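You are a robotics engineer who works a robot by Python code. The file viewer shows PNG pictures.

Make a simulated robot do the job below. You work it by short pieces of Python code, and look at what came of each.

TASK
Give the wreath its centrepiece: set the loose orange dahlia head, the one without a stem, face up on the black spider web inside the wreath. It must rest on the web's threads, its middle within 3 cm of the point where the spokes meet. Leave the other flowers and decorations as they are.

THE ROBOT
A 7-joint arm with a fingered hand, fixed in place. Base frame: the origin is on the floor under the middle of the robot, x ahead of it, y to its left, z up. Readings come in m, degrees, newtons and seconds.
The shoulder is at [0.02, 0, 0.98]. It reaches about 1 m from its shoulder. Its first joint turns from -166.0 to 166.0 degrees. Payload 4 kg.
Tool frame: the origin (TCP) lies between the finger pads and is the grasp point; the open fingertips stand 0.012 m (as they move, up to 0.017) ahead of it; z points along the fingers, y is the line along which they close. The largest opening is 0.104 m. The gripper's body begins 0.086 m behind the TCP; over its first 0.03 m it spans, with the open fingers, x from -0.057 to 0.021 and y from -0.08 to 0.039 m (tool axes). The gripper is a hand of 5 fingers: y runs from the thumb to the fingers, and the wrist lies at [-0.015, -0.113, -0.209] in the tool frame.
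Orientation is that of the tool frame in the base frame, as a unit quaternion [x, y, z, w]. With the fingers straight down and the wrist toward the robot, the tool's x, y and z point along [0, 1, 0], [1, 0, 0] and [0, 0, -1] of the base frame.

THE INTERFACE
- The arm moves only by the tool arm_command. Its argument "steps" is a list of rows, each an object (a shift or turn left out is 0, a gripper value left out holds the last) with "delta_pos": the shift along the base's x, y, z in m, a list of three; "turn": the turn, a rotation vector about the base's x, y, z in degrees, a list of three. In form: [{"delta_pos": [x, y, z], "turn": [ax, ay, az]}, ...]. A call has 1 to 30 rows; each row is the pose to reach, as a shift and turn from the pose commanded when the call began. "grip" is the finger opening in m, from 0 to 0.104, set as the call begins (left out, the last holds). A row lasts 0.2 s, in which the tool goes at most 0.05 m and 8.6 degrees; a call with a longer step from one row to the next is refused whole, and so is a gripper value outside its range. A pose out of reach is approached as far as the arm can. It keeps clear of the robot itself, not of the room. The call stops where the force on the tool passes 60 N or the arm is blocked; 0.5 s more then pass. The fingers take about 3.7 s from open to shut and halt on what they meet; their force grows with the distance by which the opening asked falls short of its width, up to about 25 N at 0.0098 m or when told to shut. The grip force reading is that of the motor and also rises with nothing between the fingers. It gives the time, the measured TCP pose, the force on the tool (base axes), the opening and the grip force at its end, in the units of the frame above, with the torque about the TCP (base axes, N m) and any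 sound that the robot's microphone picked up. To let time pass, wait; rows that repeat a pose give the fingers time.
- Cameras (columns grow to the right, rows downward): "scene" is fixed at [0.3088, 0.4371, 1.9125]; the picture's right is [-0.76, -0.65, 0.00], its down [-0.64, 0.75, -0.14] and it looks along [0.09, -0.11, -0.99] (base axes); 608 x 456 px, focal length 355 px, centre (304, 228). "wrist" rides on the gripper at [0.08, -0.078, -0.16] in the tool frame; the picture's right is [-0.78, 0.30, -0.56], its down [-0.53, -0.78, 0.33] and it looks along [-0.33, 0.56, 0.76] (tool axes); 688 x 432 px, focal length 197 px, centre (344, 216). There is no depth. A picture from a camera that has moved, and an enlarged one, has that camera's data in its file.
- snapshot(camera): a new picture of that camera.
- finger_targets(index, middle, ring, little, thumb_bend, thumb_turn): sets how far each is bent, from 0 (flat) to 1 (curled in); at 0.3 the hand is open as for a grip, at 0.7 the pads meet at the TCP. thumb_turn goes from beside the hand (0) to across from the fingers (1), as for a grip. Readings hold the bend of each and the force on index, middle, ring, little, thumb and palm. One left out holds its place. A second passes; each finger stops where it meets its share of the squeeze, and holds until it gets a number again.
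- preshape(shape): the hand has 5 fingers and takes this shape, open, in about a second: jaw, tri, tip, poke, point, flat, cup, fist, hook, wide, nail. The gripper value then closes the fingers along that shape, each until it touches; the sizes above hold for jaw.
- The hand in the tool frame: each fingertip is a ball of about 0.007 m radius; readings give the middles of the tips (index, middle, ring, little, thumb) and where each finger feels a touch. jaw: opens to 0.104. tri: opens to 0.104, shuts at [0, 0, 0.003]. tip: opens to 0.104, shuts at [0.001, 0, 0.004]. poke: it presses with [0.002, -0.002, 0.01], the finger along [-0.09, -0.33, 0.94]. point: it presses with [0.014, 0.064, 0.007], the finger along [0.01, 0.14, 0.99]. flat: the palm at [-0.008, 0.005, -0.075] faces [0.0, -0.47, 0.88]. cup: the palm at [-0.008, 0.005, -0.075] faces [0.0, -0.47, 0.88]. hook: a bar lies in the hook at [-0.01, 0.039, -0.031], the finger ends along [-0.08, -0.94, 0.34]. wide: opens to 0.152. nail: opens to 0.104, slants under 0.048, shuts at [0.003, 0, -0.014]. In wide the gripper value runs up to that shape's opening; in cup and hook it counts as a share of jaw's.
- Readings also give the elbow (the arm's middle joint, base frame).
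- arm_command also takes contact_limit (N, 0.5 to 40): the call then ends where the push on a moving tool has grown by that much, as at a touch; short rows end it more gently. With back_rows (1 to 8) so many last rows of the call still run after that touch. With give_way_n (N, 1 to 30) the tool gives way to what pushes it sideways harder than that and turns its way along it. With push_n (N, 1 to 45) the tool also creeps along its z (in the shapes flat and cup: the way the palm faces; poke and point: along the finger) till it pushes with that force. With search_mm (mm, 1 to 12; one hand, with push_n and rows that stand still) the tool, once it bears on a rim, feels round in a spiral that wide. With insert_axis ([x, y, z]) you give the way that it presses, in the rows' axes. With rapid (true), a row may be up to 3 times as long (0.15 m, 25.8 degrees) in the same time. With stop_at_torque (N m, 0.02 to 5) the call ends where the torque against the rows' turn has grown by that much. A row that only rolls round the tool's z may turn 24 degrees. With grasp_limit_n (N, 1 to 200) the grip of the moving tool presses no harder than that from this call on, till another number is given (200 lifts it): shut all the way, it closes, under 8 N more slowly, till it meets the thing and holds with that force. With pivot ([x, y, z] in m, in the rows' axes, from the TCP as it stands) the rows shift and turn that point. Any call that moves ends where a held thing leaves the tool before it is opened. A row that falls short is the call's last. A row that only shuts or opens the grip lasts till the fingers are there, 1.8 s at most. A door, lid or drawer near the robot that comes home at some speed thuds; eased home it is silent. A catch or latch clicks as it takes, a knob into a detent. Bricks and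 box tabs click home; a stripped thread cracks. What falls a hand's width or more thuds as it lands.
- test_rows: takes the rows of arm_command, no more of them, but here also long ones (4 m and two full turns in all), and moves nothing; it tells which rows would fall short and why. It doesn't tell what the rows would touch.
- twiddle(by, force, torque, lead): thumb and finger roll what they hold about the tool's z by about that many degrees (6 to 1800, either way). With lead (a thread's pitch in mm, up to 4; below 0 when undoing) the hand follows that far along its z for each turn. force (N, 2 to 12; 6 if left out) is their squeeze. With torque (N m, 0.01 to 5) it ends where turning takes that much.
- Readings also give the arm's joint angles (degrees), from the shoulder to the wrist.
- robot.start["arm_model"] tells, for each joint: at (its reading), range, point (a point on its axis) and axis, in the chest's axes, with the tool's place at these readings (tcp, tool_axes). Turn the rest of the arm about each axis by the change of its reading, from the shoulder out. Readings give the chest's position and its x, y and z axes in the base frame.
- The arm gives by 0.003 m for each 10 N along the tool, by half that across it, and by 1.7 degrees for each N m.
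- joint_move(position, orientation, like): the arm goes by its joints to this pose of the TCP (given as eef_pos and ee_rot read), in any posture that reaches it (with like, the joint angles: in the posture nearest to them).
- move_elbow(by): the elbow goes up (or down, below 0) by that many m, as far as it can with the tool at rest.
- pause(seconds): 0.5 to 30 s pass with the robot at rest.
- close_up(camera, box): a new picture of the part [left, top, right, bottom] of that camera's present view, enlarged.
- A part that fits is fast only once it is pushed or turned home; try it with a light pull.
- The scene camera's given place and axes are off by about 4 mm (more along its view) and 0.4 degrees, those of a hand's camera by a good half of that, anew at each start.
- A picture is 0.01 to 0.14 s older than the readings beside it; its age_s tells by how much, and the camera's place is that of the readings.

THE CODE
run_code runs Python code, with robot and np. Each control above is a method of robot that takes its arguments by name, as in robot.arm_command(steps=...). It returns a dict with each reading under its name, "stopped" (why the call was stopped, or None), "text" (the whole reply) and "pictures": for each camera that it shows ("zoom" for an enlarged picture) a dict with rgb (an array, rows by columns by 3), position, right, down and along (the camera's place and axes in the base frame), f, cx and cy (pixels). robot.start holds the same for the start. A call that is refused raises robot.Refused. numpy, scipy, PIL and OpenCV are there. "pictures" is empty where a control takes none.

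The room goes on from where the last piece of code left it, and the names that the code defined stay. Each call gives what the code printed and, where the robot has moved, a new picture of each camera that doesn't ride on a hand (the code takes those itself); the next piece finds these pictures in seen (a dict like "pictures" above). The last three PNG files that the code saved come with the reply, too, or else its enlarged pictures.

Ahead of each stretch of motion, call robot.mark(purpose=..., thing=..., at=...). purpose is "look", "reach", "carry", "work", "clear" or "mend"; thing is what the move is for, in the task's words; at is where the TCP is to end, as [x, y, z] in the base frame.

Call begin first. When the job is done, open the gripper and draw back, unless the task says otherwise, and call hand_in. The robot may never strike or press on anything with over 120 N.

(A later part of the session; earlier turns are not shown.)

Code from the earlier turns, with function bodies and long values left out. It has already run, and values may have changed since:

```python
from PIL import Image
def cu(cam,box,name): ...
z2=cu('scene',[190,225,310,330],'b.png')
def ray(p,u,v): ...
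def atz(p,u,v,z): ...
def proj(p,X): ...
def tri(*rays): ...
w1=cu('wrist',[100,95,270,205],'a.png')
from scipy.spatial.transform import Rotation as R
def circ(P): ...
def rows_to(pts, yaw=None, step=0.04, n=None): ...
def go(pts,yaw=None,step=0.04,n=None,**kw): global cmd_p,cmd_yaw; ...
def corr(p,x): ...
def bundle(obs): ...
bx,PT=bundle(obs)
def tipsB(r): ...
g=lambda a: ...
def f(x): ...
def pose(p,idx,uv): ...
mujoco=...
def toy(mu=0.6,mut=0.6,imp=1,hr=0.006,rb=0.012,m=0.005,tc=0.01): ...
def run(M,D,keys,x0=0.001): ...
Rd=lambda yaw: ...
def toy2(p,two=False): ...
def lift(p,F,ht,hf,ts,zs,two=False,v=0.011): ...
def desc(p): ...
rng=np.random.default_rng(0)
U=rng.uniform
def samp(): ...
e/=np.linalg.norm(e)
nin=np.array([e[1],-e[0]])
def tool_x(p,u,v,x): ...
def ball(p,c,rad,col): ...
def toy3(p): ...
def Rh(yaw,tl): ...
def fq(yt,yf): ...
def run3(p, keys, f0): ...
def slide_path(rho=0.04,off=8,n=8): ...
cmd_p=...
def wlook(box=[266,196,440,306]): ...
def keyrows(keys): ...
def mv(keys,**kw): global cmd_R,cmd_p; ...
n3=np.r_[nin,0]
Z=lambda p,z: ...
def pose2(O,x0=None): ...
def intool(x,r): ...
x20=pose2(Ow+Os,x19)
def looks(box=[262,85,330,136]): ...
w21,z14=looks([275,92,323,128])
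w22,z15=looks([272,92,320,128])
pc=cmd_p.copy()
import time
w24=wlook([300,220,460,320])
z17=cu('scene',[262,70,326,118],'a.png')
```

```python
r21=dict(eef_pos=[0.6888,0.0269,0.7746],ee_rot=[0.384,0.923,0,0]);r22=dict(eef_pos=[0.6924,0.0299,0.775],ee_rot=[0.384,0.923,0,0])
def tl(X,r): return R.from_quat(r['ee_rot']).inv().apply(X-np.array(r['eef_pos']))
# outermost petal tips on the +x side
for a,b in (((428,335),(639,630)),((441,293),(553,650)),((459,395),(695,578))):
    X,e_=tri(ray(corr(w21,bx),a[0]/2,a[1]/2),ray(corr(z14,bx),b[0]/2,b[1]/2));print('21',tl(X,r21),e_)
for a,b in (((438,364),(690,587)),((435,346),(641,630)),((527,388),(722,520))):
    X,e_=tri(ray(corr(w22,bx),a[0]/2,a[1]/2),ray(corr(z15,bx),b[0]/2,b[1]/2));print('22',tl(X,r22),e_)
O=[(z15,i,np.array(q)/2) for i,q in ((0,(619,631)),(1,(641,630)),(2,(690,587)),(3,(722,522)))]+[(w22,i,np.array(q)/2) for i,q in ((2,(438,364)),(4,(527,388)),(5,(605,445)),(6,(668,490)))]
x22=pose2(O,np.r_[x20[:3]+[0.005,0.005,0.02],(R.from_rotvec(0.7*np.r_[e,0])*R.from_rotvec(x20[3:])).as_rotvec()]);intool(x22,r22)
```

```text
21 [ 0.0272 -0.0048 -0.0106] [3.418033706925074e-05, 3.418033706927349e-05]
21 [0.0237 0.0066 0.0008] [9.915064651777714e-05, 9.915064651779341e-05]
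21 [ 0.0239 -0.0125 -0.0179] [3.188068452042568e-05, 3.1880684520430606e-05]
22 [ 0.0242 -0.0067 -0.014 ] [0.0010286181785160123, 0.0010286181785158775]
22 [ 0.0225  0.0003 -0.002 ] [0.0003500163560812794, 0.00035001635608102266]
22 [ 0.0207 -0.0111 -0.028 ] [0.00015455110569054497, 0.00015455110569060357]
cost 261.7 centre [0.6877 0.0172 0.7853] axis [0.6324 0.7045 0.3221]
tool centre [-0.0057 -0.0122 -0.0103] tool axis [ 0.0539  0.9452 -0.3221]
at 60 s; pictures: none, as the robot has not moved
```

```python
zc=corr(z2,bx);hub=atz(zc,281,238,0.773);print(hub)
ring1=[(285,184),(321,201),(332,238),(315,273),(279,285),(246,273),(232,236),(246,197)]
ring2=[(288,135),(357,165),(375,239),(346,309),(276,343),(209,315),(182,236),(216,161)]
for a,b in zip(ring1,ring2):
    A_=atz(zc,*a,0.773)-hub;B_=atz(zc,*b,0.773)-hub
    print(round(np.degrees(np.arctan2(B_[1],B_[0])),1),np.linalg.norm(A_).round(3),np.linalg.norm(B_).round(3))
z18=cu('scene',[195,222,305,332],'a.png');Image.fromarray(g(z18['rgb'])).resize((1216,912),Image.LANCZOS).save('a.png')
print({n:PT[n] for n in ('hub','n1','n2','n3','n4')})
```

```text
[0.4509 0.5681 0.773 ]
-52.3 0.039 0.075
-95.5 0.039 0.076
-140.3 0.037 0.069
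173.8 0.036 0.07
128.9 0.034 0.075
87.6 0.036 0.075
39.2 0.036 0.073
-8.4 0.04 0.075
a.png (456, 608, 3) {'position': array([0.3088, 0.4371, 1.9125]), 'right': array([-0.7606, -0.6492,  0.    ]), 'down': array([-0.6429,  0.7533, -0.139 ]), 'along': array([ 0.0902, -0.1057, -0.9903]), 'f': 1473.4, 'cx': 527.9, 'cy': 24.9, 'age_s': 0.075}
{'hub': array([0.4513, 0.5683, 0.7707]), 'n1': array([0.4536, 0.644 , 0.7723]), 'n2': array([0.3804, 0.5762, 0.7721]), 'n3': array([0.3982, 0.524 , 0.7727]), 'n4': array([0.4969, 0.5085, 0.7734])}
at 60 s; pictures: a.png
```

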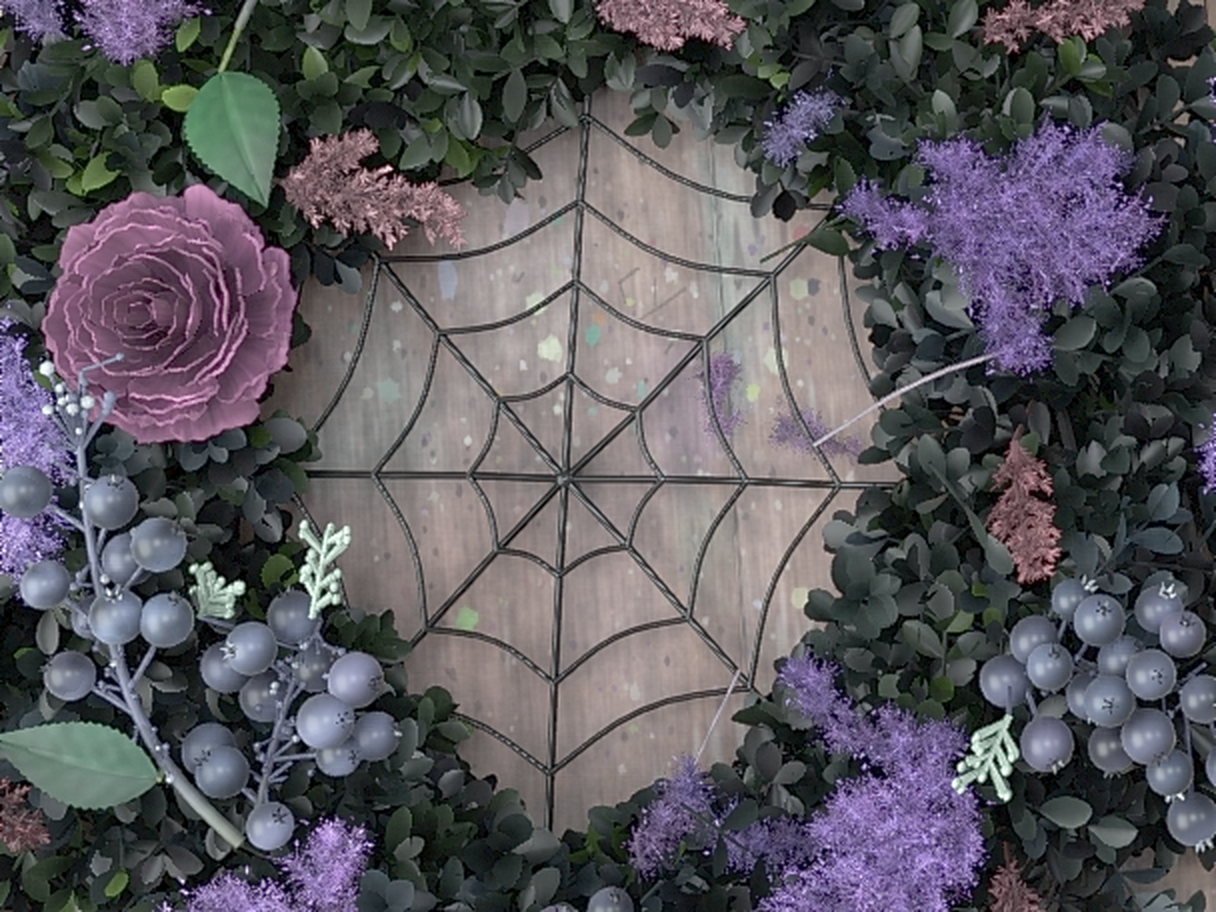

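```python
def toy4(p,jaw=False):
    R7=0.0285;ts=np.tan(np.radians(p['sl']));rr=R7+(0.007-p['hr'])*ts;r2=R7-(p['h2']-0.007)*ts
    prof=[(min(p['rb'],rr),0),(rr,p['hr']),(r2,p['h2']),((r2+p['rt'])/2+p['bul'],(p['h2']+.025)/2+p['bul']),(p['rt'],0.025)]
    V=' '.join('%f %f %f'%(a*np.cos(t),a*np.sin(t),h) for a,h in prof for t in np.linspace(p['ph'],2*np.pi+p['ph'],p['nv'],endpoint=False))
    def chain(n,P,rad):
        P=np.array(P);o=np.array([P[-1][0],P[0][1],-0.2]);s=f'<body name="{n}" pos="{o[0]} {o[1]} {o[2]}" gravcomp="1"><joint name="{n}" type="hinge" axis="-1 0 0" damping="0.6" armature="0.008"/><joint name="{n}z" type="slide" axis="0 0 1" damping="10" armature="0.1"/>'
        Q=P-o
        for a,b,k in zip(Q[:-1],Q[1:],rad): s+='<geom type="capsule" size="%f" fromto="%f %f %f %f %f %f" friction="%f 0.003" condim="%d" priority="2" contype="2" conaffinity="0"/>'%(k,*a,*b,p['mu'],p['cd'])
        return s+'</body>'
    xi,xm=(.006,-.011) if jaw else (.0085,-.009)
    H=chain('t',[(0,-.025,-.09),(0,-.046,-.052),(0,-.045,-.019),(0,-.0347,.003)],(.012,.009,.008))+chain('i',[(.012,.025,-.08),(xi,.043,-.035),(xi,.040,-.010),(xi,.034,.004)],(.009,.008,.0066))+chain('m',[(xm,.025,-.08),(xm,.047,-.035),(xm,.042,-.010),(xm,.034,.0035)],(.009,.008,.0066))
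    xr=-.0275 if jaw else -.3
    H+=chain('r',[(xr,.025,-.08),(xr,.045,-.037),(xr,.041,-.014),(xr,.035,.0)],(.009,.008,.0066))
    if not jaw: H+='<geom type="capsule" size=".008" fromto="-.026 .018 -.0435 -.025 -.007 -.055" contype="2" conaffinity="0"/>'
    F=p.get('F',3)*.2;k=3 if jaw else 2
    act=''.join(f'<position joint="{n}" kp="{kp}" forcerange="-{f} {f}"/><position joint="{n}z" kp="{p["kz"]}"/>' for n,f,kp in (('t',F,160),('i',F/k*1.05,80),('m',F/k*1.05,80),('r',F/k*1.05,80)))
    web=''
    for k in range(8):
        a=np.radians(45*k+p.get('wa',22.5));b=a+np.pi/4
        web+=f'<geom type="capsule" size=".0018" fromto=".3 0 .010 {.3+.14*np.cos(a)} {.14*np.sin(a)} .010" friction="{p["mut"]}" priority="1"/>'
        for q in (.038,.075,.108):
            for u in (a,b): web+=f'<geom type="capsule" size=".0014" fromto="{.3+q*np.cos(u)} {q*np.sin(u)} .010 {.3+.85*q*np.cos((a+b)/2)} {.85*q*np.sin((a+b)/2)} .010" friction="{p["mut"]}" priority="1"/>'
    xml=f'''<mujoco><option timestep="0.002" cone="elliptic" impratio="{p['imp']}" noslip_iterations="{p['ns']}" integrator="implicitfast"><flag multiccd="enable"/></option><default><geom solref="{p['tc']} 1" solimp="{p['d']} {(1+p['d'])/2} 0.001"/></default><asset><mesh name="f" vertex="{V}"/></asset><worldbody><geom type="plane" size="1 1 1" friction="{p['mut']}" priority="1"/>{web}
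    <body name="f"><freejoint/><geom type="mesh" mesh="f" mass="{p['m']}" conaffinity="3"/></body><body name="mc" mocap="true"/><body name="h" gravcomp="1"><freejoint/><inertial pos="0 0 0" mass="5" diaginertia=".1 .1 .1"/>{H}</body></worldbody><equality><weld body1="mc" body2="h" solref="0.04 1"/></equality><actuator>{act}</actuator></mujoco>'''
    M=mujoco.MjModel.from_xml_string(xml);return M,mujoco.MjData(M)
def fq4(yt,yf):
    out=[]
    for y,b,t in ((yt,(-.025,-.2),(-.0347,.003)),)+((yf,(.025,-.2),(.034,.004)),)*3:
        dy,dz=t[0]-b[0],t[1]-b[1];L=np.hypot(dy,dz);a=np.arcsin((y-b[0])/L)
        out+=[a-np.arctan2(dy,dz),dz-L*np.cos(a)]
    return out
def run4(p,keys,f0,down=True,jaw=False):
    M,D=toy4(p,jaw);cur=np.array(keys[0][1],float)
    def st(k): return np.r_[k[:3]/1000,np.roll(Rh(k[3],k[4]).as_quat(),1),fq4(k[5]/1000,k[6]/1000)]
    def put(s): D.mocap_pos[0]=s[:3];D.mocap_quat[0]=s[3:7];D.ctrl[:]=s[7:]
    cur=st(cur);put(cur);D.qpos[:3]=np.array(f0)/1000
    if down: D.qpos[3:7]=[0,1,0,0]
    D.qpos[7:14]=cur[:7];D.qpos[14:]=D.ctrl;out=[]
    for T,a in keys[1:]:
        n=int(T/0.02);nx=st(np.array(a,float))
        if nx[3:7]@cur[3:7]<0: nx[3:7]*=-1
        for i in range(n): put(cur+(nx-cur)*(i+1)/n);mujoco.mj_step(M,D,10)
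        cur=nx;ax=D.xmat[1].reshape(3,3)[:,2]
        out.append(np.r_[D.xipos[1]*1000,np.degrees(np.arccos(np.clip(ax[2],-1,1)))*(1 if ax[0]>=0 else -1)])
    return np.array(out)
fm=lambda o:' '.join('(%d,%d,%d|%d°)'%tuple(np.round(a)) for a in o)
ens=[];t0=time.time();N=0
while time.time()-t0<50 and len(ens)<24:
    p=samp();p.update(bul=U(0,.002),nv=int(rng.choice([10,12,16,24])),cd=int(rng.choice([3,4])),mu=U(.5,1.3),m=U(.002,.008));N+=1
    o=run4(p,[(0,(0,0,13,0,0,-39,37)),(.5,(0,0,13,0,0,-35,31)),(.6,(0,0,22,0,0,-29,26)),(.6,(0,0,41,0,0,-23,20)),(.2,(0,0,41,0,0,-22,19))],(0,0,0),down=False)
    if o[0][2]<5.5 or o[-1][2]>30: continue
    if o[-1][2]<12 and o[1][2]<11: continue
    o2=run4(p,[(0,(4,0,34,0,0,-34.5,34)),(1.4,(4,0,14,0,0,-34.5,34)),(.3,(4,0,14,0,0,-34.5,34))],(0,0,0),down=False)
    if abs(o2[-1][3])>7: continue
    ens.append(p);print(fm(o),{k:round(v,4) for k,v in p.items() if k in('mu','mut','imp','ns','rb','rt','m','cd')})
print(N,len(ens))
```

```text
(-1,-1,10|0°) (-2,-2,12|-3°) (1,-3,11|-3°) (1,-3,11|1°) {'rb': 0.0192, 'rt': 0.0121, 'mu': 1.1645, 'mut': 1.0682, 'imp': 1, 'ns': 0, 'm': 0.003, 'cd': 4}
(-1,0,10|0°) (-2,2,12|-3°) (3,2,9|-2°) (3,2,10|-1°) {'rb': 0.0202, 'rt': 0.0119, 'mu': 1.2399, 'mut': 1.1744, 'imp': 1, 'ns': 0, 'm': 0.0053, 'cd': 3}
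(-1,-1,9|0°) (-2,-2,14|-1°) (-3,-4,9|0°) (-3,-4,9|0°) {'rb': 0.0284, 'rt': 0.0082, 'mu': 0.7635, 'mut': 0.3774, 'imp': 3, 'ns': 0, 'm': 0.0051, 'cd': 3}
(-1,0,10|0°) (-2,-1,12|-3°) (-2,-1,11|-3°) (-2,0,11|-2°) {'rb': 0.0121, 'rt': 0.0082, 'mu': 1.0727, 'mut': 0.3484, 'imp': 3, 'ns': 0, 'm': 0.0026, 'cd': 3}
(-1,0,10|0°) (-2,-1,14|-2°) (-3,-3,25|-7°) (-8,-6,12|-6°) {'rb': 0.015, 'rt': 0.0123, 'mu': 0.9312, 'mut': 1.1106, 'imp': 3, 'ns': 0, 'm': 0.0056, 'cd': 3}
(-1,0,10|0°) (-2,0,12|-2°) (2,2,10|1°) (1,2,10|0°) {'rb': 0.0289, 'rt': 0.0134, 'mu': 0.9062, 'mut': 0.5522, 'imp': 1, 'ns': 0, 'm': 0.0066, 'cd': 3}
(-1,0,9|0°) (-2,0,16|-1°) (-4,-1,7|-2°) (-4,-1,9|-1°) {'rb': 0.0293, 'rt': 0.0056, 'mu': 1.011, 'mut': 0.7079, 'imp': 10, 'ns': 0, 'm': 0.0047, 'cd': 3}
(-1,0,10|0°) (-2,-1,12|-5°) (-5,2,10|1°) (-5,2,10|-1°) {'rb': 0.0219, 'rt': 0.0112, 'mu': 1.2312, 'mut': 1.1214, 'imp': 3, 'ns': 0, 'm': 0.0071, 'cd': 3}
(-1,-1,8|0°) (-1,-2,11|0°) (0,-6,8|0°) (0,-6,8|0°) {'rb': 0.0283, 'rt': 0.0042, 'mu': 0.6051, 'mut': 0.4206, 'imp': 10, 'ns': 0, 'm': 0.0043, 'cd': 4}
(-1,0,10|0°) (-2,1,14|-2°) (-2,1,10|-1°) (-2,1,10|0°) {'rb': 0.0252, 'rt': 0.0098, 'mu': 0.5928, 'mut': 0.4497, 'imp': 3, 'ns': 0, 'm': 0.0078, 'cd': 3}
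(-1,0,10|0°) (-1,1,12|-2°) (-1,2,10|0°) (-1,2,10|0°) {'rb': 0.0258, 'rt': 0.013, 'mu': 0.5831, 'mut': 0.8815, 'imp': 3, 'ns': 0, 'm': 0.0049, 'cd': 4}
(-1,0,9|0°) (-3,0,15|-2°) (-5,0,28|-6°) (-5,0,29|-7°) {'rb': 0.0196, 'rt': 0.0043, 'mu': 1.2596, 'mut': 0.5416, 'imp': 10, 'ns': 0, 'm': 0.0023, 'cd': 3}
(-1,0,10|0°) (-1,-1,10|-2°) (-1,-1,19|-8°) (-2,3,13|-14°) {'rb': 0.0193, 'rt': 0.0125, 'mu': 1.2839, 'mut': 0.4339, 'imp': 1, 'ns': 0, 'm': 0.0032, 'cd': 3}
(-1,0,10|0°) (-3,-1,12|-3°) (0,-5,7|-5°) (0,-5,10|-1°) {'rb': 0.019, 'rt': 0.0108, 'mu': 1.2118, 'mut': 0.4504, 'imp': 1, 'ns': 0, 'm': 0.0072, 'cd': 3}
(-1,0,8|0°) (-2,-1,15|-2°) (-3,-4,7|0°) (-3,-4,7|0°) {'rb': 0.0254, 'rt': 0.0041, 'mu': 1.2729, 'mut': 0.5815, 'imp': 10, 'ns': 0, 'm': 0.003, 'cd': 3}
(-1,0,10|0°) (-2,-1,13|-3°) (0,-3,9|-1°) (0,-3,10|-1°) {'rb': 0.0233, 'rt': 0.0129, 'mu': 0.7887, 'mut': 0.7386, 'imp': 3, 'ns': 0, 'm': 0.0039, 'cd': 4}
(-1,0,9|0°) (-2,-1,16|3°) (-4,-2,25|-14°) (3,-5,9|-2°) {'rb': 0.0131, 'rt': 0.0045, 'mu': 0.7023, 'mut': 0.945, 'imp': 10, 'ns': 0, 'm': 0.0026, 'cd': 4}
(-1,0,9|0°) (-3,0,13|-3°) (0,-1,9|0°) (0,-1,9|0°) {'rb': 0.0293, 'rt': 0.008, 'mu': 0.8365, 'mut': 0.5941, 'imp': 3, 'ns': 0, 'm': 0.006, 'cd': 3}
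(-1,0,9|0°) (-3,0,16|0°) (-5,0,32|-2°) (0,-1,9|2°) {'rb': 0.0265, 'rt': 0.0103, 'mu': 0.9471, 'mut': 1.0476, 'imp': 10, 'ns': 0, 'm': 0.0075, 'cd': 4}
(-1,0,10|0°) (-2,0,17|3°) (1,-3,10|1°) (1,-3,10|1°) {'rb': 0.0205, 'rt': 0.0064, 'mu': 0.5658, 'mut': 1.0963, 'imp': 10, 'ns': 0, 'm': 0.0027, 'cd': 3}
(-1,0,10|0°) (-2,-1,14|-2°) (-1,-2,9|-2°) (-1,-2,10|0°) {'rb': 0.0265, 'rt': 0.0092, 'mu': 1.143, 'mut': 0.3541, 'imp': 3, 'ns': 0, 'm': 0.005, 'cd': 4}
(-1,0,8|0°) (-2,-1,14|-3°) (-2,-2,17|-25°) (-3,-2,19|-25°) {'rb': 0.022, 'rt': 0.0093, 'mu': 1.0593, 'mut': 1.1175, 'imp': 3, 'ns': 0, 'm': 0.007, 'cd': 3}
(-1,0,10|0°) (-2,-1,12|-3°) (-2,-1,10|0°) (-2,-1,10|0°) {'rb': 0.0245, 'rt': 0.0052, 'mu': 1.2427, 'mut': 1.2786, 'imp': 3, 'ns': 0, 'm': 0.0058, 'cd': 4}
(-1,0,10|0°) (-3,0,16|-1°) (-5,1,31|-2°) (-6,1,20|-17°) {'rb': 0.0223, 'rt': 0.0054, 'mu': 0.598, 'mut': 0.3731, 'imp': 3, 'ns': 0, 'm': 0.0024, 'cd': 3}
308 24
at 60 s; pictures: none, as the robot has not moved
```

```python
def ev(K,f0=(0,0,25.5),jaw=False,wa=22.5,show=0,offs=(-2.5,2.5),E_=None,F=3):
    outs=[]
    for i,p in enumerate(E_ or ens):
        q=dict(p,wa=wa,F=F);o=run4(q,K,(f0[0],f0[1]+offs[i%len(offs)],f0[2]),jaw=jaw);outs.append(o)
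        if i<show: print('   ',fm(o))
    outs=np.array(outs);L=outs[:,-1];up=abs(L[:,3])<15
    print('up',up.sum(),'/',len(L),'pos',L[up,:2].mean(0).round(1) if up.any() else None,L[up,:2].std(0).round(1) if up.any() else None);return outs
def pick(X,h=29): return [(0,(0,0,15,0,0,-44,44)),(1.5,(0,0,15,0,0,-h,h)),(.8,(0,0,100,0,0,-h,h)),(1.5,(X,0,100,0,0,-h,h))]
t0=time.time()
for wa in (0,22.5):
    X=355
    KB=pick(X)+[(1.2,(X,0,27,0,0,-29,29)),(.8,(X,0,27,0,0,-60,29)),(.6,(X-12,0,45,0,0,-60,29)),(.6,(X-32,0,60,0,0,-60,29)),(.8,(X-60,0,66,0,0,-60,29)),(1,(X-60,0,110,0,0,-60,29))]
    print('B',wa);o=ev(KB,wa=wa,show=6);print('carried',(o[:,2,2]>80).sum())
    X=250
    KC=pick(X)+[(1.2,(X,0,42,0,-35,-29,29)),(1.5,(X+25,0,35,0,-35,-17,17)),(1.5,(X+55,0,48,0,-35,-40,40)),(1,(X+60,0,110,0,-35,-40,40))]
    print('C',wa);o=ev(KC,wa=wa,show=6)
print(time.time()-t0)
```

```text
B 0
    (0,-2,18|-174°) (-1,-2,100|-169°) (337,-3,108|-167°) (353,-3,39|-167°) (350,-7,25|167°) (343,-9,30|149°) (332,-7,33|124°) (311,-7,40|91°) (337,16,25|-147°)
    (1,1,17|-178°) (-1,-1,100|-162°) (338,-2,108|-162°) (355,-2,39|-164°) (352,-6,26|163°) (344,-5,31|149°) (332,-6,34|117°) (312,-4,41|86°) (349,-6,25|-159°)
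    (1,-2,17|-175°) (0,0,99|-172°) (337,0,107|-169°) (354,0,38|-169°) (350,7,26|156°) (343,6,28|157°) (331,6,32|131°) (308,2,32|132°) (337,14,28|-122°)
    (1,3,18|-174°) (-1,3,99|-172°) (336,2,109|-157°) (352,2,40|-157°) (350,8,24|159°) (343,9,28|150°) (332,8,32|128°) (307,5,33|127°) (322,5,26|167°)
    (0,-3,16|-178°) (0,-5,97|-177°) (338,-6,108|-176°) (355,-6,40|-176°) (351,-4,26|170°) (343,-2,31|155°) (331,-2,35|127°) (314,-3,40|95°) (346,-13,25|-174°)
    (1,3,17|-178°) (0,4,100|-175°) (337,4,112|-178°) (354,4,45|-177°) (350,7,26|-163°) (342,8,30|150°) (331,7,34|124°) (308,5,36|115°) (338,14,27|-142°)
up 3 / 24 pos [286.1   7.8] [ 3.2 16. ]
carried 24
C 0
    (0,-2,18|-174°) (-1,-2,100|-169°) (237,-3,108|-167°) (253,-3,53|-134°) (283,-1,55|-105°) (293,-2,26|180°) (293,-2,26|180°)
    (1,1,17|-178°) (-1,-1,100|-162°) (238,-2,108|-162°) (254,-2,52|-139°) (282,-9,48|-134°) (263,-51,22|1°) (263,-51,22|1°)
    (1,-2,17|-175°) (0,0,99|-172°) (237,0,107|-169°) (253,0,52|-136°) (277,2,50|-123°) (294,4,27|178°) (295,5,27|180°)
    (1,3,18|-174°) (-1,3,99|-172°) (236,2,109|-157°) (253,2,54|-129°) (282,2,51|-113°) (304,-30,24|-11°) (306,-29,22|1°)
    (0,-3,16|-178°) (0,-5,97|-177°) (238,-6,108|-176°) (254,-6,53|-143°) (279,-9,48|-145°) (304,2,27|175°) (305,1,26|-180°)
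    (1,3,17|-178°) (0,4,100|-175°) (237,4,112|-178°) (257,3,57|-147°) (284,6,49|-146°) (320,-28,35|-108°) (317,-4,27|-180°)
up 2 / 24 pos [284.7 -40.2] [21.3 10.9]
B 22.5
    (0,-2,18|-174°) (-1,-2,100|-169°) (337,-3,108|-167°) (353,-3,39|-167°) (349,-3,24|174°) (343,-3,29|155°) (333,-3,34|124°) (312,-3,40|92°) (345,3,24|-163°)
    (1,1,17|-178°) (-1,-1,100|-162°) (338,-2,108|-162°) (355,-2,39|-164°) (351,-2,25|174°) (344,-2,30|152°) (333,-2,34|121°) (313,-3,40|92°) (347,0,24|-176°)
    (1,-2,17|-175°) (0,0,99|-172°) (337,0,107|-169°) (354,0,38|-169°) (350,0,24|174°) (343,0,29|155°) (332,-1,32|132°) (307,-1,32|135°) (341,-1,28|-119°)
    (1,3,18|-174°) (-1,3,99|-172°) (336,2,109|-157°) (352,2,40|-157°) (349,1,22|176°) (343,0,27|157°) (333,0,32|128°) (309,0,34|123°) (341,2,26|-128°)
    (0,-3,16|-178°) (0,-5,97|-177°) (338,-6,108|-176°) (355,-6,40|-176°) (354,-1,25|162°) (345,-2,32|141°) (332,-2,36|111°) (311,-1,42|77°) (275,11,22|0°)
    (1,3,17|-178°) (0,4,100|-175°) (337,4,112|-178°) (354,4,45|-177°) (349,1,25|171°) (343,1,30|156°) (332,2,33|125°) (309,1,36|115°) (340,1,27|-142°)
up 3 / 24 pos [279.2  -1.7] [5.4 8.9]
carried 24
C 22.5
    (0,-2,18|-174°) (-1,-2,100|-169°) (237,-3,108|-167°) (253,-3,53|-134°) (283,-1,55|-105°) (293,-2,26|180°) (293,-2,26|180°)
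    (1,1,17|-178°) (-1,-1,100|-162°) (238,-2,108|-162°) (254,-2,52|-139°) (282,-9,48|-134°) (269,-53,22|-1°) (269,-53,22|-1°)
    (1,-2,17|-175°) (0,0,99|-172°) (237,0,107|-169°) (253,0,52|-136°) (277,2,50|-123°) (294,1,28|-170°) (294,4,27|180°)
    (1,3,18|-174°) (-1,3,99|-172°) (236,2,109|-157°) (253,2,54|-129°) (282,2,51|-113°) (275,-13,35|-110°) (254,-4,23|170°)
    (0,-3,16|-178°) (0,-5,97|-177°) (238,-6,108|-176°) (254,-6,53|-143°) (279,-9,48|-145°) (304,1,27|176°) (305,1,26|-180°)
    (1,3,17|-178°) (0,4,100|-175°) (237,4,112|-178°) (257,3,57|-147°) (284,6,49|-146°) (298,-5,28|174°) (298,-7,27|180°)
up 1 / 24 pos [269.1 -52.5] [0. 0.]
13.751524686813354
at 60 s; pictures: none, as the robot has not moved
```

```python
def KB_(X=362,a=(12,45),b=(32,58),c=(60,62),d=(85,62),Td=1.0):
    return [(0,(X,0,27,0,0,-29,29)),(.5,(X,0,27,0,0,-29,29)),(.8,(X,0,27,0,0,-60,29)),(.6,(X-a[0],0,a[1],0,0,-60,29)),(.6,(X-b[0],0,b[1],0,0,-60,29)),(.8,(X-c[0],0,c[1],0,0,-60,29)),(Td,(X-d[0],0,d[1],0,0,-60,29)),(1,(X-d[0],0,110,0,0,-60,29))]
for wa in (22.5,0,10):
  for kw in (dict(),dict(b=(32,62),c=(60,70),d=(85,70)),dict(b=(35,55),c=(60,56),d=(85,54)),dict(X=355,b=(32,62),c=(60,68),d=(88,66)),dict(X=345,b=(32,62),c=(60,68),d=(88,66))):
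    print(wa,kw);o=ev(KB_(**kw),f0=(kw.get('X',362),0,46),wa=wa,show=2 if wa==22.5 else 0)
```

```text
22.5 {}
    (362,-2,35|-173°) (356,-2,24|156°) (352,-2,29|144°) (339,-2,35|118°) (316,-4,41|85°) (278,0,22|0°) (278,0,22|0°)
    (362,1,37|-158°) (356,1,24|158°) (352,0,28|147°) (339,0,34|120°) (317,2,41|89°) (289,-22,22|0°) (289,-22,22|0°)
up 13 / 24 pos [281.7  -3.1] [10.   7.2]
22.5 {'b': (32, 62), 'c': (60, 70), 'd': (85, 70)}
    (362,-2,35|-173°) (356,-2,24|156°) (352,-2,29|144°) (341,-3,35|114°) (322,-2,41|83°) (287,0,22|0°) (287,0,22|0°)
    (362,1,37|-158°) (356,1,24|158°) (352,0,28|147°) (340,1,35|118°) (323,1,41|86°) (285,-6,22|-1°) (285,-6,22|0°)
up 15 / 24 pos [287.3  -3.2] [8.5 7.9]
22.5 {'b': (35, 55), 'c': (60, 56), 'd': (85, 54)}
    (362,-2,35|-173°) (356,-2,24|156°) (352,-2,29|144°) (336,-1,34|118°) (314,-2,39|97°) (270,0,22|0°) (270,0,22|0°)
    (362,1,37|-158°) (356,1,24|158°) (352,0,28|147°) (336,0,34|118°) (314,0,40|94°) (270,0,22|0°) (270,0,22|0°)
up 11 / 24 pos [280.7   1. ] [9.4 8.9]
22.5 {'X': 355, 'b': (32, 62), 'c': (60, 68), 'd': (88, 66)}
    (355,-2,35|-173°) (352,-3,24|169°) (345,-3,30|145°) (334,-2,36|114°) (313,-2,41|85°) (278,0,22|0°) (278,0,22|0°)
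    (355,1,37|-158°) (351,1,25|173°) (344,1,30|151°) (333,0,34|123°) (314,1,40|92°) (290,1,39|45°) (273,1,22|0°)
up 14 / 24 pos [277.7  -2.7] [5.9 4.3]
22.5 {'X': 345, 'b': (32, 62), 'c': (60, 68), 'd': (88, 66)}
    (345,-2,35|-173°) (344,-1,27|171°) (335,-2,30|147°) (324,-1,36|116°) (303,-1,42|81°) (270,-3,22|0°) (270,-3,22|0°)
    (345,1,37|-158°) (342,2,27|177°) (334,1,30|150°) (323,1,35|117°) (304,1,42|82°) (265,0,24|-11°) (267,0,22|0°)
up 14 / 24 pos [265.9  -2.2] [6.5 2.8]
0 {}
up 13 / 24 pos [285.6  -2.5] [11.5 22.3]
0 {'b': (32, 62), 'c': (60, 70), 'd': (85, 70)}
up 21 / 24 pos [286.1   1.5] [13.7 17.8]
0 {'b': (35, 55), 'c': (60, 56), 'd': (85, 54)}
up 11 / 24 pos [282.7  -1.7] [10.1 24.2]
0 {'X': 355, 'b': (32, 62), 'c': (60, 68), 'd': (88, 66)}
up 15 / 24 pos [281.7  -3. ] [14.2 15.3]
0 {'X': 345, 'b': (32, 62), 'c': (60, 68), 'd': (88, 66)}
up 13 / 24 pos [269.3  -6.7] [6.2 9.3]
10 {}
up 12 / 24 pos [290.6  -7.7] [10.2  8.7]
10 {'b': (32, 62), 'c': (60, 70), 'd': (85, 70)}
up 17 / 24 pos [291.3  -9. ] [13.1 11.9]
10 {'b': (35, 55), 'c': (60, 56), 'd': (85, 54)}
up 11 / 24 pos [289.6  -9.9] [14.5 10. ]
10 {'X': 355, 'b': (32, 62), 'c': (60, 68), 'd': (88, 66)}
up 15 / 24 pos [282.   -7.7] [13.9  9.8]
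10 {'X': 345, 'b': (32, 62), 'c': (60, 68), 'd': (88, 66)}
up 13 / 24 pos [269.4  -4.6] [5.8 9.1]
at 60 s; pictures: none, as the robot has not moved
```

```python
def KBv(v): return KB_(X=v[0],a=(v[1],v[2]),b=(v[3],v[4]),c=(v[5],v[6]),d=(v[7],v[8]))
def score(v,E_,wa=22.5):
    s=0
    for i,p in enumerate(E_):
        o=run4(dict(p,wa=wa),KBv(v),(v[0],(-2.5,2.5)[i%2],46))[-1]
        s+=min(np.hypot(o[0]-300,o[1]),45) if abs(o[3])<15 else 70
    return s/len(E_)
mean=np.array([352,8,48,26,68,50,76,75,76.]);sd=np.array([6,4,4,6,4,8,3,8,3.])
t0=time.time()
for it in range(4):
    C=mean+sd*rng.standard_normal((14,9));C[0]=mean;C[:,0]=np.minimum(C[:,0],364)
    sub=[ens[i] for i in rng.permutation(24)[:10]]
    sc=np.array([score(c,sub) for c in C]);b=np.argsort(sc)[:4]
    mean=C[b].mean(0);sd=0.6*sd+0.4*C[b].std(0);print(it,sc[0].round(1),sc[b].round(1),mean.round(),round(time.time()-t0))
    if time.time()-t0>70: break
o=ev(KBv(mean),f0=(mean[0],0,46),show=24)
```

```text
0 65.4 [60.  60.2 65.2 65.4] [352.   9.  44.  27.  66.  51.  75.  76.  75.] 15
1 50.6 [12.5 50.6 57.7 58.3] [352.  10.  47.  30.  65.  51.  74.  79.  75.] 30
2 34.4 [33.5 34.4 35.9 36.8] [352.  10.  48.  30.  65.  55.  74.  82.  75.] 45
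3 29.5 [29.  29.5 29.7 36.1] [354.   9.  47.  31.  65.  54.  73.  83.  76.] 59
    (354,-2,35|-173°) (351,-3,24|171°) (345,-4,30|148°) (335,-3,34|119°) (322,-3,40|94°) (282,2,22|0°) (282,2,22|0°)
    (353,1,37|-158°) (350,1,25|174°) (344,1,30|154°) (334,1,33|126°) (322,1,39|102°) (304,2,42|70°) (274,-2,22|0°)
    (354,-2,36|-178°) (351,-2,24|168°) (345,-2,29|146°) (336,-1,34|121°) (323,-3,38|102°) (303,-1,41|63°) (278,6,21|0°)
    (353,5,37|-156°) (349,5,23|171°) (344,6,27|156°) (334,4,32|127°) (318,3,34|121°) (342,6,25|-146°) (342,6,25|-146°)
    (354,-3,35|-169°) (350,-4,25|176°) (344,-4,30|157°) (334,-4,34|128°) (322,-3,39|103°) (305,-4,43|72°) (271,-5,22|0°)
    (353,3,38|175°) (349,4,25|-172°) (343,3,29|157°) (333,4,33|128°) (320,3,39|107°) (299,3,44|72°) (270,5,22|0°)
    (354,-2,36|-169°) (350,-1,23|175°) (345,-1,28|154°) (334,-1,34|122°) (323,-1,39|97°) (306,-1,41|64°) (279,0,21|0°)
    (354,3,37|-146°) (350,2,24|175°) (344,2,29|155°) (334,1,33|127°) (322,1,39|102°) (305,2,42|70°) (278,-10,22|0°)
    (354,-3,36|-176°) (350,-4,22|175°) (345,-3,27|154°) (335,-2,32|126°) (322,-1,38|105°) (305,3,41|70°) (274,7,21|0°)
    (354,2,37|-160°) (350,3,24|173°) (345,2,28|154°) (335,1,33|125°) (322,1,39|101°) (302,-1,41|60°) (292,-24,22|0°)
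    (353,-3,36|-178°) (349,-2,25|174°) (344,-2,29|158°) (334,-3,33|129°) (323,-3,39|104°) (305,-4,43|72°) (272,-1,22|0°)
    (353,2,38|178°) (347,2,23|-173°) (342,2,28|161°) (332,3,32|131°) (317,3,37|117°) (301,3,42|88°) (342,6,25|-154°)
    (353,-3,37|-171°) (349,-3,24|178°) (344,-2,29|158°) (334,-2,32|129°) (318,1,33|124°) (319,14,27|-177°) (319,13,27|-180°)
    (353,3,38|-144°) (349,3,23|177°) (344,2,28|158°) (334,2,32|128°) (321,2,38|107°) (301,1,43|72°) (270,-3,22|0°)
    (354,-2,36|-177°) (353,-1,24|163°) (347,-1,30|141°) (336,0,35|114°) (323,0,40|88°) (287,-1,21|0°) (287,-1,21|0°)
    (353,3,36|-178°) (348,3,25|-172°) (343,3,29|161°) (333,4,32|131°) (322,4,38|107°) (304,3,43|74°) (271,-1,22|0°)
    (354,-2,36|-178°) (350,-2,22|172°) (345,-2,28|152°) (335,-2,34|123°) (323,-2,40|98°) (299,-4,40|54°) (278,-3,21|0°)
    (353,3,38|-144°) (350,4,24|175°) (344,4,29|154°) (334,3,34|124°) (321,3,40|98°) (297,0,41|53°) (281,-14,21|0°)
    (354,-3,37|-176°) (349,-1,23|171°) (345,-1,28|154°) (334,-1,34|124°) (322,-1,40|99°) (294,-1,38|45°) (278,-1,21|0°)
    (354,4,34|-148°) (351,1,23|171°) (346,1,28|154°) (336,2,32|125°) (325,2,38|99°) (284,3,22|3°) (284,3,22|0°)
    (354,-3,35|-170°) (350,-4,23|174°) (344,-3,28|155°) (334,-3,33|126°) (321,-1,38|108°) (305,-1,41|76°) (269,8,22|0°)
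    (354,2,34|-154°) (351,4,24|176°) (345,3,30|152°) (335,2,33|126°) (325,3,37|103°) (307,-2,40|66°) (280,-7,23|0°)
    (355,-4,37|-175°) (351,-5,26|162°) (344,-5,32|141°) (333,-4,36|113°) (319,-3,42|87°) (280,2,22|0°) (280,2,22|0°)
    (354,3,36|-156°) (352,0,23|166°) (346,1,29|149°) (336,1,33|122°) (325,1,38|99°) (289,3,22|0°) (289,3,22|0°)
up 21 / 24 pos [277.8  -1.8] [6.2 7.3]
at 60 s; pictures: none, as the robot has not moved
```

```python
for yaw in (-30,-74):
    dv=np.array([np.cos(np.radians(yaw)),np.sin(np.radians(yaw)),0])
    keys=[((0.7445,0.0167,0.83),Rh(-30,0),1),((0.7445,0.0167,0.777),Rh(-30,0),1),((0.72,0.1,0.95),Rh(-30,0),1),(Z(hub+.06*dv,0.95),Rh(yaw,0),1),(Z(hub+.06*dv,0.787),Rh(yaw,0),1),(Z(hub-.03*dv,0.84),Rh(yaw,0),1),(Z(hub-.03*dv,0.97),Rh(yaw,0),1)]
    print(yaw,robot.test_rows(steps=keyrows(keys))['text'][:330])
print('pink sprig',tri(ray(corr(z2,bx),224,112),ray(corr(w1,bx),545,105)),tri(ray(corr(z2,bx),180,88),ray(corr(w1,bx),552,58)))
print('purple tip',tri(ray(corr(z2,bx),403,52),ray(corr(w1,bx),662,318)))
print('stem',tri(ray(corr(z2,bx),412,221),ray(corr(w1,bx),373,341)))
print('stem2',tri(ray(corr(z2,bx),372,338),ray(corr(w1,bx),94,301)))
print('hub',hub)
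```

```text
-30 every row is in reach
fingertips at the last pose, as now bent (base frame): [[0.442, 0.582, 0.966], [0.434, 0.567, 0.966], [0.406, 0.565, 1.025], [0.4, 0.556, 1.032], [0.41, 0.592, 0.968]]
-74 would fall short: row 4, 6, 7 (row 4: joint 6 at its end (1 is at the shoulder); short by 0.01 m and 1.0 degrees; no clear posture reaches the last pose from here)
fingertips at the last pose, as now bent (base frame): [[0.454, 0.584, 0.966], [0.438, 0.579, 0.966], [0.416, 0.597, 1.025], [0.405, 0.595, 1.032], [0.438, 0.613, 0.9
pink sprig (array([0.5315, 0.5178, 0.8424]), [0.003458296947684264, 0.0034582969476843776]) (array([0.5649, 0.5294, 0.8391]), [0.0008853681949011835, 0.0008853681949015488])
purple tip (array([0.4614, 0.4099, 0.849 ]), [0.000887475740052534, 0.0008874757400524092])
stem (array([0.3819, 0.4931, 0.8352]), [0.00038945101711587585, 0.0003894510171158222])
stem2 (array([0.3514, 0.5747, 0.8079]), [8.963471296969322e-05, 8.963471296977795e-05])
hub [0.4509 0.5681 0.773 ]
at 60 s; pictures: scene
```

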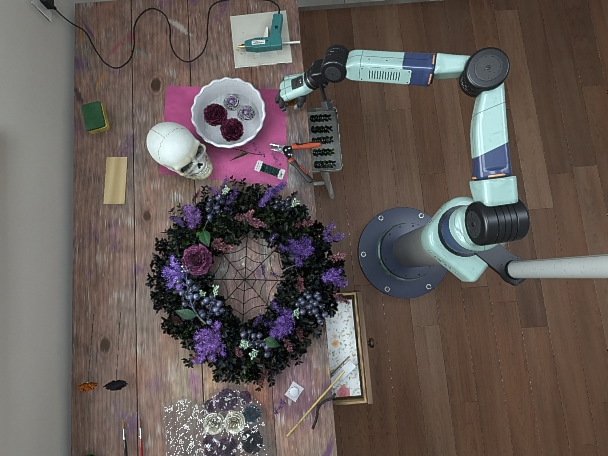

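```python
for yaw,tl_ in ((-66,0),(-70,0),(-74,5),(-70,5),(-74,10)):
    dv=np.array([np.cos(np.radians(-73)),np.sin(np.radians(-73)),0])
    keys=[((0.7445,0.0167,0.83),Rh(-30,0),1),((0.7445,0.0167,0.777),Rh(-30,0),1),((0.72,0.1,0.93),Rh(-30,0),1),(Z(hub+.05*dv,0.93),Rh(yaw+10,0),1),(Z(hub+.06*dv,0.787),Rh(yaw,tl_),1),(Z(hub+.0*dv,0.835),Rh(yaw,tl_),1),(Z(hub-.025*dv,0.84),Rh(yaw,tl_),1)]
    print(yaw,tl_,robot.test_rows(steps=keyrows(keys))['text'].split('\n')[0])
for uv,z in (((412,680),.86),((408,735),.86),((440,690),.83),((400,635),.83),((460,725),.82),((660,145),.82),((765,200),.83),((520,195),.82),((700,760),.85)):
    q=atz(corr(z18,bx),uv[0]/2,uv[1]/2,z)-hub;print(uv,round(np.hypot(*q[:2]),3),round(np.degrees(np.arctan2(q[1],q[0]))))
def KB2(X,t1,t2,tl_=0):
    dz=-29*np.sin(np.radians(tl_))
    return [(0,(X,0,27,0,0,-29,29)),(.5,(X,0,27,0,0,-29,29)),(.8,(X,0,27,0,0,t1,29)),(.6,(X-9,0,47+dz,0,tl_/2,t1,29)),(.6,(X-29,0,66+dz,0,tl_,t1,29)),(.8,(X-52,0,74+dz,0,tl_,(t1+t2)/2,29)),(1,(X-78,0,76+dz,0,tl_,t2,29)),(1,(X-78,0,120,0,tl_,t2,29))]
for a in ((360,-60,-60),(360,-50,-50),(360,-45,-45),(360,-50,-35),(360,-50,-50,5),(366,-50,-50,5)):
    print(a);o=ev(KB2(*a),f0=(a[0],0,46))
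```

```text
-66 0 would fall short: row 6, 7 (row 6: joint 4, 6 at its end (1 is at the shoulder); short by 0.008 m and 0.0 degrees; no clear posture reaches the last pose from here; it does with the tool turned by [28.0, -11.0, 0.0] degrees about the base axes)
-70 0 would fall short: row 6, 7 (row 6: joint 4, 6 at its end (1 is at the shoulder); short by 0.018 m and 0.0 degrees; no clear posture reaches the last pose from here; it does with the tool turned by [27.0, -13.0, 0.0] degrees about the base axes)
-74 5 would fall short: row 6, 7 (row 6: joint 6 at its end (1 is at the shoulder); short by 0.057 m and 0.0 degrees; no clear posture reaches the last pose from here; it does with the tool turned by [26.0, -14.0, 2.0] degrees about the base axes)
-70 5 would fall short: row 6, 7 (row 6: joint 6 at its end (1 is at the shoulder); short by 0.042 m and 0.0 degrees; no clear posture reaches the last pose from here; it does with the tool turned by [27.0, -13.0, 2.0] degrees about the base axes)
-74 10 would fall short: row 5, 6, 7 (row 5: joint 6 at its end (1 is at the shoulder); short by 0.006 m and 1.0 degrees; no clear posture reaches the last pose from here)
(412, 680) 0.078 102
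(408, 735) 0.096 107
(440, 690) 0.082 106
(400, 635) 0.073 89
(460, 725) 0.092 113
(660, 145) 0.13 -68
(765, 200) 0.131 -88
(520, 195) 0.106 -44
(700, 760) 0.116 163
(360, -60, -60)
up 12 / 24 pos [287.2  -2.1] [4.  5.9]
(360, -50, -50)
up 10 / 24 pos [285.5  -4.1] [4.8 2.4]
(360, -45, -45)
up 10 / 24 pos [284.8  -1.3] [2.5 2.9]
(360, -50, -35)
up 10 / 24 pos [285.5  -4.1] [4.8 2.4]
(360, -50, -50, 5)
up 11 / 24 pos [285.5  -2.6] [3.8 1.9]
(366, -50, -50, 5)
up 11 / 24 pos [291.7   1.1] [5.  6.3]
at 60 s; pictures: scene
```

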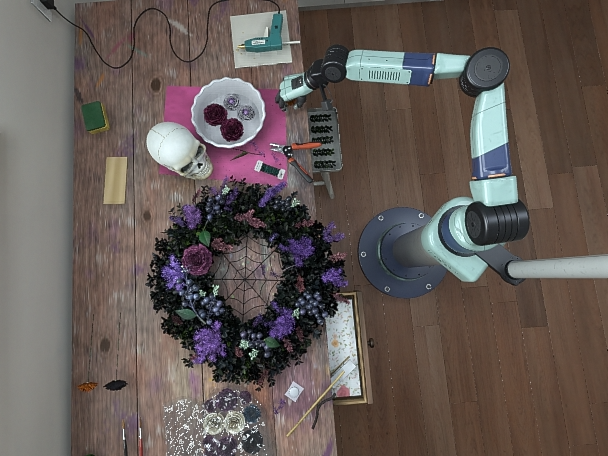

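```python
dv=np.array([np.cos(np.radians(-74)),np.sin(np.radians(-74)),0])
for yaw,tl_ in ((-72,-6),(-74,-8),(-74,-12)):
    keys=[((0.7445,0.0167,0.83),Rh(-30,0),1),((0.7445,0.0167,0.777),Rh(-30,0),1),((0.72,0.1,0.95),Rh(-30,0),1),(Z(hub+.06*dv,0.95),Rh(yaw+10,tl_),1),(Z(hub+.06*dv,0.787),Rh(yaw,tl_),1),(Z(hub+.0*dv,0.84),Rh(yaw,tl_),1),(Z(hub-.03*dv,0.845),Rh(yaw,tl_),1)]
    print(yaw,tl_,robot.test_rows(steps=keyrows(keys))['text'].split('\n')[0])
def KB3(X,D1,D2,tl_=-10,end=95,zs=(47,66,74,76)):
    s=np.sin(np.radians(-tl_))
    def k(xf,z,D): return (xf-D/2,0,z+D/2*s,0,tl_,-D/2,D/2)
    xf=X+29
    return [(0,k(xf,27,58)),(.5,k(xf,27,58)),(.8,k(xf,27,D1)),(.6,k(xf-9,zs[0],D1)),(.6,k(xf-29,zs[1],D1)),(.8,k(xf-52,zs[2],D1)),(1.6,k(xf-end,zs[3],D2)),(.4,k(xf-end,zs[3],D2)),(1,k(xf-end,120,D2))]
for a in ((360,80,50),(360,72,50),(366,76,50),(366,76,50,-10,95,(47,68,78,79)),(366,76,50,-10,95,(45,62,70,72))):
    print(a);o=ev(KB3(*a),f0=(a[0]+3,0,51));print(np.round(abs(o[:,4,3])),np.round(o[:,-1,3]))
```

```text
-72 -6 would fall short: row 6, 7 (row 6: joint 4, 6 at its end (1 is at the shoulder); short by 0.005 m and 0.0 degrees; no clear posture reaches the last pose from here; it does with the tool turned by [27.0, -13.0, -2.0] degrees about the base axes)
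-74 -8 would fall short: row 7 (row 7: joint 4, 6 at its end (1 is at the shoulder); short by 0.031 m and 0.0 degrees; no clear posture reaches the last pose from here; it does with the tool turned by [29.0, 8.0, 0.0] degrees about the base axes)
-74 -12 would fall short: row 7 (row 7: joint 4 at its end (1 is at the shoulder); short by 0.016 m and 0.0 degrees; no clear posture reaches the last pose from here; it does with the tool turned by [29.0, 8.0, 0.0] degrees about the base axes)
(360, 80, 50)
up 23 / 24 pos [293.9  -2.9] [7.7 5. ]
[ 88.  81.  91. 110.  87.  81.  84.  82.  94.  88. 101.  85.  99.  85.
  81.  82.  90.  83.  87.  90.  92.  83.  77.  87.] [ -0.   0.  -0.  -1.  -0.  -0.  -0. 159.  -0.  -0.  -0.  -0.  -0.  -0.
  -0.  -0.  -0.  -0.  -0.  -0.  -0.  -0.   0.  -0.]
(360, 72, 50)
up 24 / 24 pos [294.4  -3.3] [6.7 4.8]
[ 89.  79.  94.  93.  85.  83.  83.  81.  94.  88. 104.  85. 112.  87.
  82.  84.  90.  84.  87.  90.  92.  83.  79.  87.] [-0. -0. -0. -0. -0. -0.  0.  0. -0. -0. -0. -0.  0. -0. -0. -0. -0. -0.
 -0. -0. -0. -0. -0. -0.]
(366, 76, 50)
up 19 / 24 pos [299.2  -3.3] [5.3 5.2]
[ 94.  82.  83. 110.  91.  86.  81.  81. 102.  98.  99.  91. 169.  96.
  87.  87.  93.  87.  88.  91. 102.  86.  79. 140.] [  -0.   -0.    0.  157.  149.   -0.    0.    0.   -0.   -0.   -0.   -0.
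  172.   -0. -173.   -0.   -0.    0.    0.    0.   -0.    0.    0. -167.]
(366, 76, 50, -10, 95, (47, 68, 78, 79))
up 6 / 24 pos [299.6   5.5] [ 5.8 12.1]
[101.  92. 172. 139. 101.  94.  92.  89. 153. 105. 105.  98. 102. 103.
 168.  94.  98.  91.  95. 121. 174.  96.  88. 131.] [ 138. -159. -174. -155. -158.   -0.    0. -149.  155.  160. -164.   -0.
   -0.  163. -173. -158. -151.    0.  156. -150.  169. -163.    0.  131.]
(366, 76, 50, -10, 95, (45, 62, 70, 72))
up 22 / 24 pos [300.6  -0.9] [12.8  8.9]
[ 89.  78.  49. 114.  86.  92.  77.  76.  96.  94.  96.  90. 126.  93.
  73.  86.  85.  83.  84.  83. 103.  77.  76.  83.] [  -0.  150.    0.   -0.    0.   -0.    0.    0.   -0.   -0.   -0.   -0.
 -180.   -0.    0.   -0.    0.   -0.    0.    0.   -0.    0.   -0.    0.]
at 60 s; pictures: scene
```

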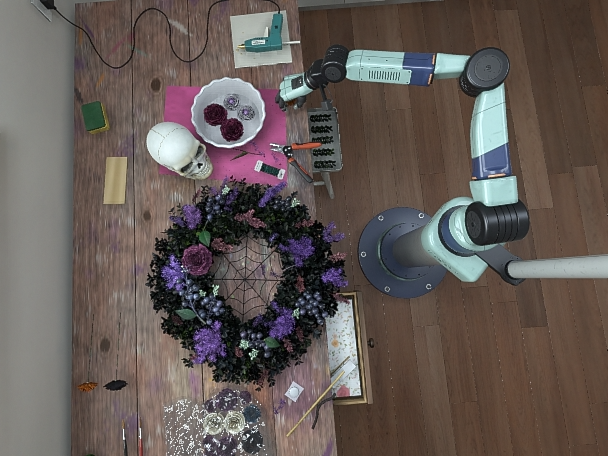

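```python
robot.mark(purpose='mend',thing='loose orange dahlia head',at=[0.7445,0.0167,0.812])
r=mv([((0.712,0.038,0.818),Rh(35,4),2),((0.738,0.021,0.82),Rh(-17,0),7),((0.7445,0.0167,0.812),Rh(-35,0),3)],grip=0.076)
w25=wlook([256,206,416,306])
```

```text
t: 62.7
eef_pos: [0.7441, 0.0171, 0.8115]
ee_rot: [0.888, 0.46, 0.001, 0.001]
force: [-0.3, 0.4, 0.4]
ft_torque: [0.01, 0.0, 0.05]
opening: 0.0767
grasp_force: 0.1
shape: tri
bend: [0.41, 0.41, 0.95, 0.96, 0.41, 0.99]
finger forces: [0.1, 0.0, 0.1, 0.0, 0.1, 0.0]
fingertips: [[0.0088, 0.0452, 0.0033], [-0.0089, 0.0451, 0.0037], [-0.0249, -0.007, -0.0561], [-0.0354, -0.0083, -0.0621], [0.0001, -0.0455, 0.0029]]
joint angles: [9.8, 55.4, 29.5, 68.8, -69.7, 48.4, 81.7]
elbow: [0.3285, -0.0514, 1.197]
joints allow a turn about the tool's z of: [70.0, -130.0]
chest position: [-0.0007, 0.0009, 0.9801]
chest axes: [[1.0, 0.0, 0.0], [0.0, 1.0, 0.0], [0.0, 0.0, 1.0]]
[[ 0.7861 -0.0018  0.8083]
 [ 0.7758 -0.0162  0.8079]
 [ 0.707   0.0434  0.8085]]
b.png (432, 688, 3) {'position': array([0.7267, 0.1269, 0.9703]), 'right': array([-0.2086, -0.8039,  0.5569]), 'down': array([-0.9412,  0.0103, -0.3378]), 'along': array([ 0.2659, -0.5947, -0.7587]), 'f': 846.5, 'cx': 378.4, 'cy': 44.0, 'age_s': 0.073}
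at 63 s; pictures: scene, b.png
```

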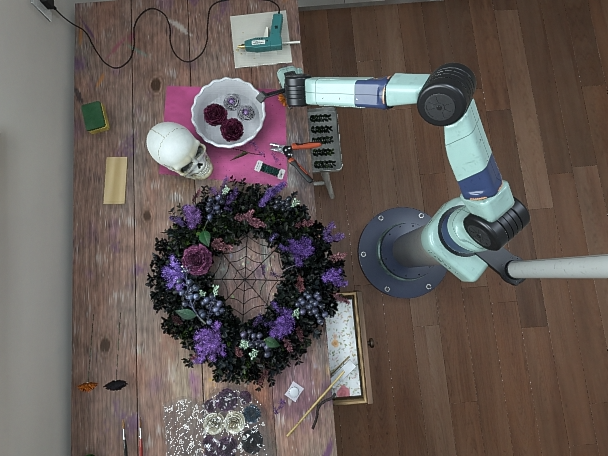

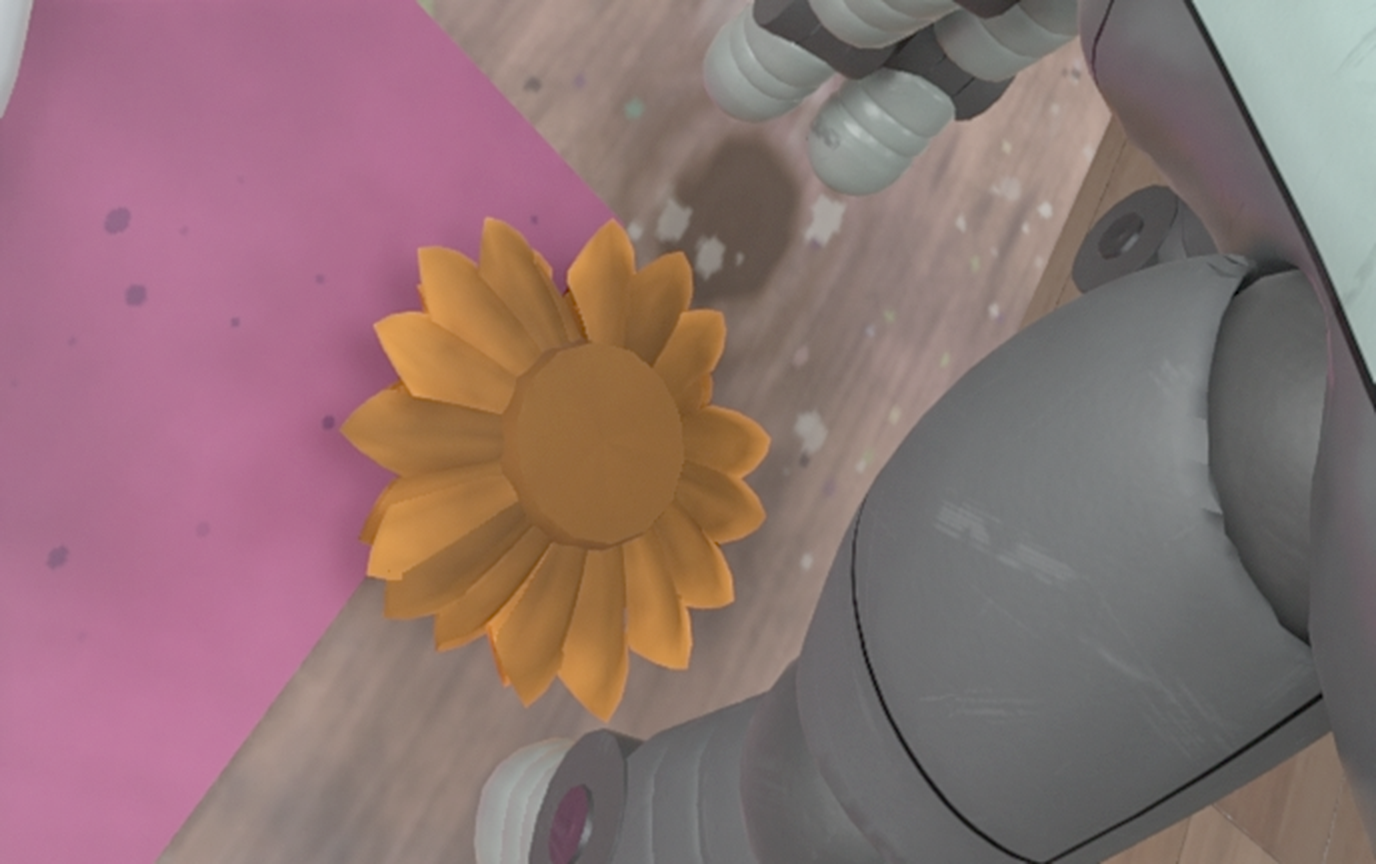

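```python
t25=np.array([(614,217),(684,252),(723,312),(771,438),(767,515),(732,604),(688,669),(607,723),(527,708),(437,652),(385,618),(367,574),(339,430),(374,324),(418,248),(486,217)])/2
for z in (0.776,0.78,0.784): print(z,circ([atz(corr(w25,bx),u,v,z) for u,v in t25]))
for z in (0.783,0.787,0.791): print(z,atz(corr(w25,bx),602/2,444/2,z))
print(tri(ray(corr(w25,bx),607/2,723/2),ray(corr(z17,bx),617/2,655/2)),tri(ray(corr(w25,bx),688/2,669/2),ray(corr(z17,bx),648/2,590/2)))
```

```text
0.776 (array([0.7463, 0.0159]), np.float64(0.031817430462446866))
0.78 (array([0.7459, 0.0181]), np.float64(0.031159789634343134))
0.784 (array([0.7455, 0.0204]), np.float64(0.030502148806245938))
0.783 [0.7453 0.0156 0.783 ]
0.787 [0.7449 0.018  0.787 ]
0.791 [0.7445 0.0204 0.791 ]
(array([0.7126, 0.0186, 0.777 ]), [0.00012388621270660493, 0.00012388621270649692]) (array([0.7163, 0.0058, 0.777 ]), [7.013500367673107e-05, 7.013500367688248e-05])
at 63 s; pictures: none, as the robot has not moved
```

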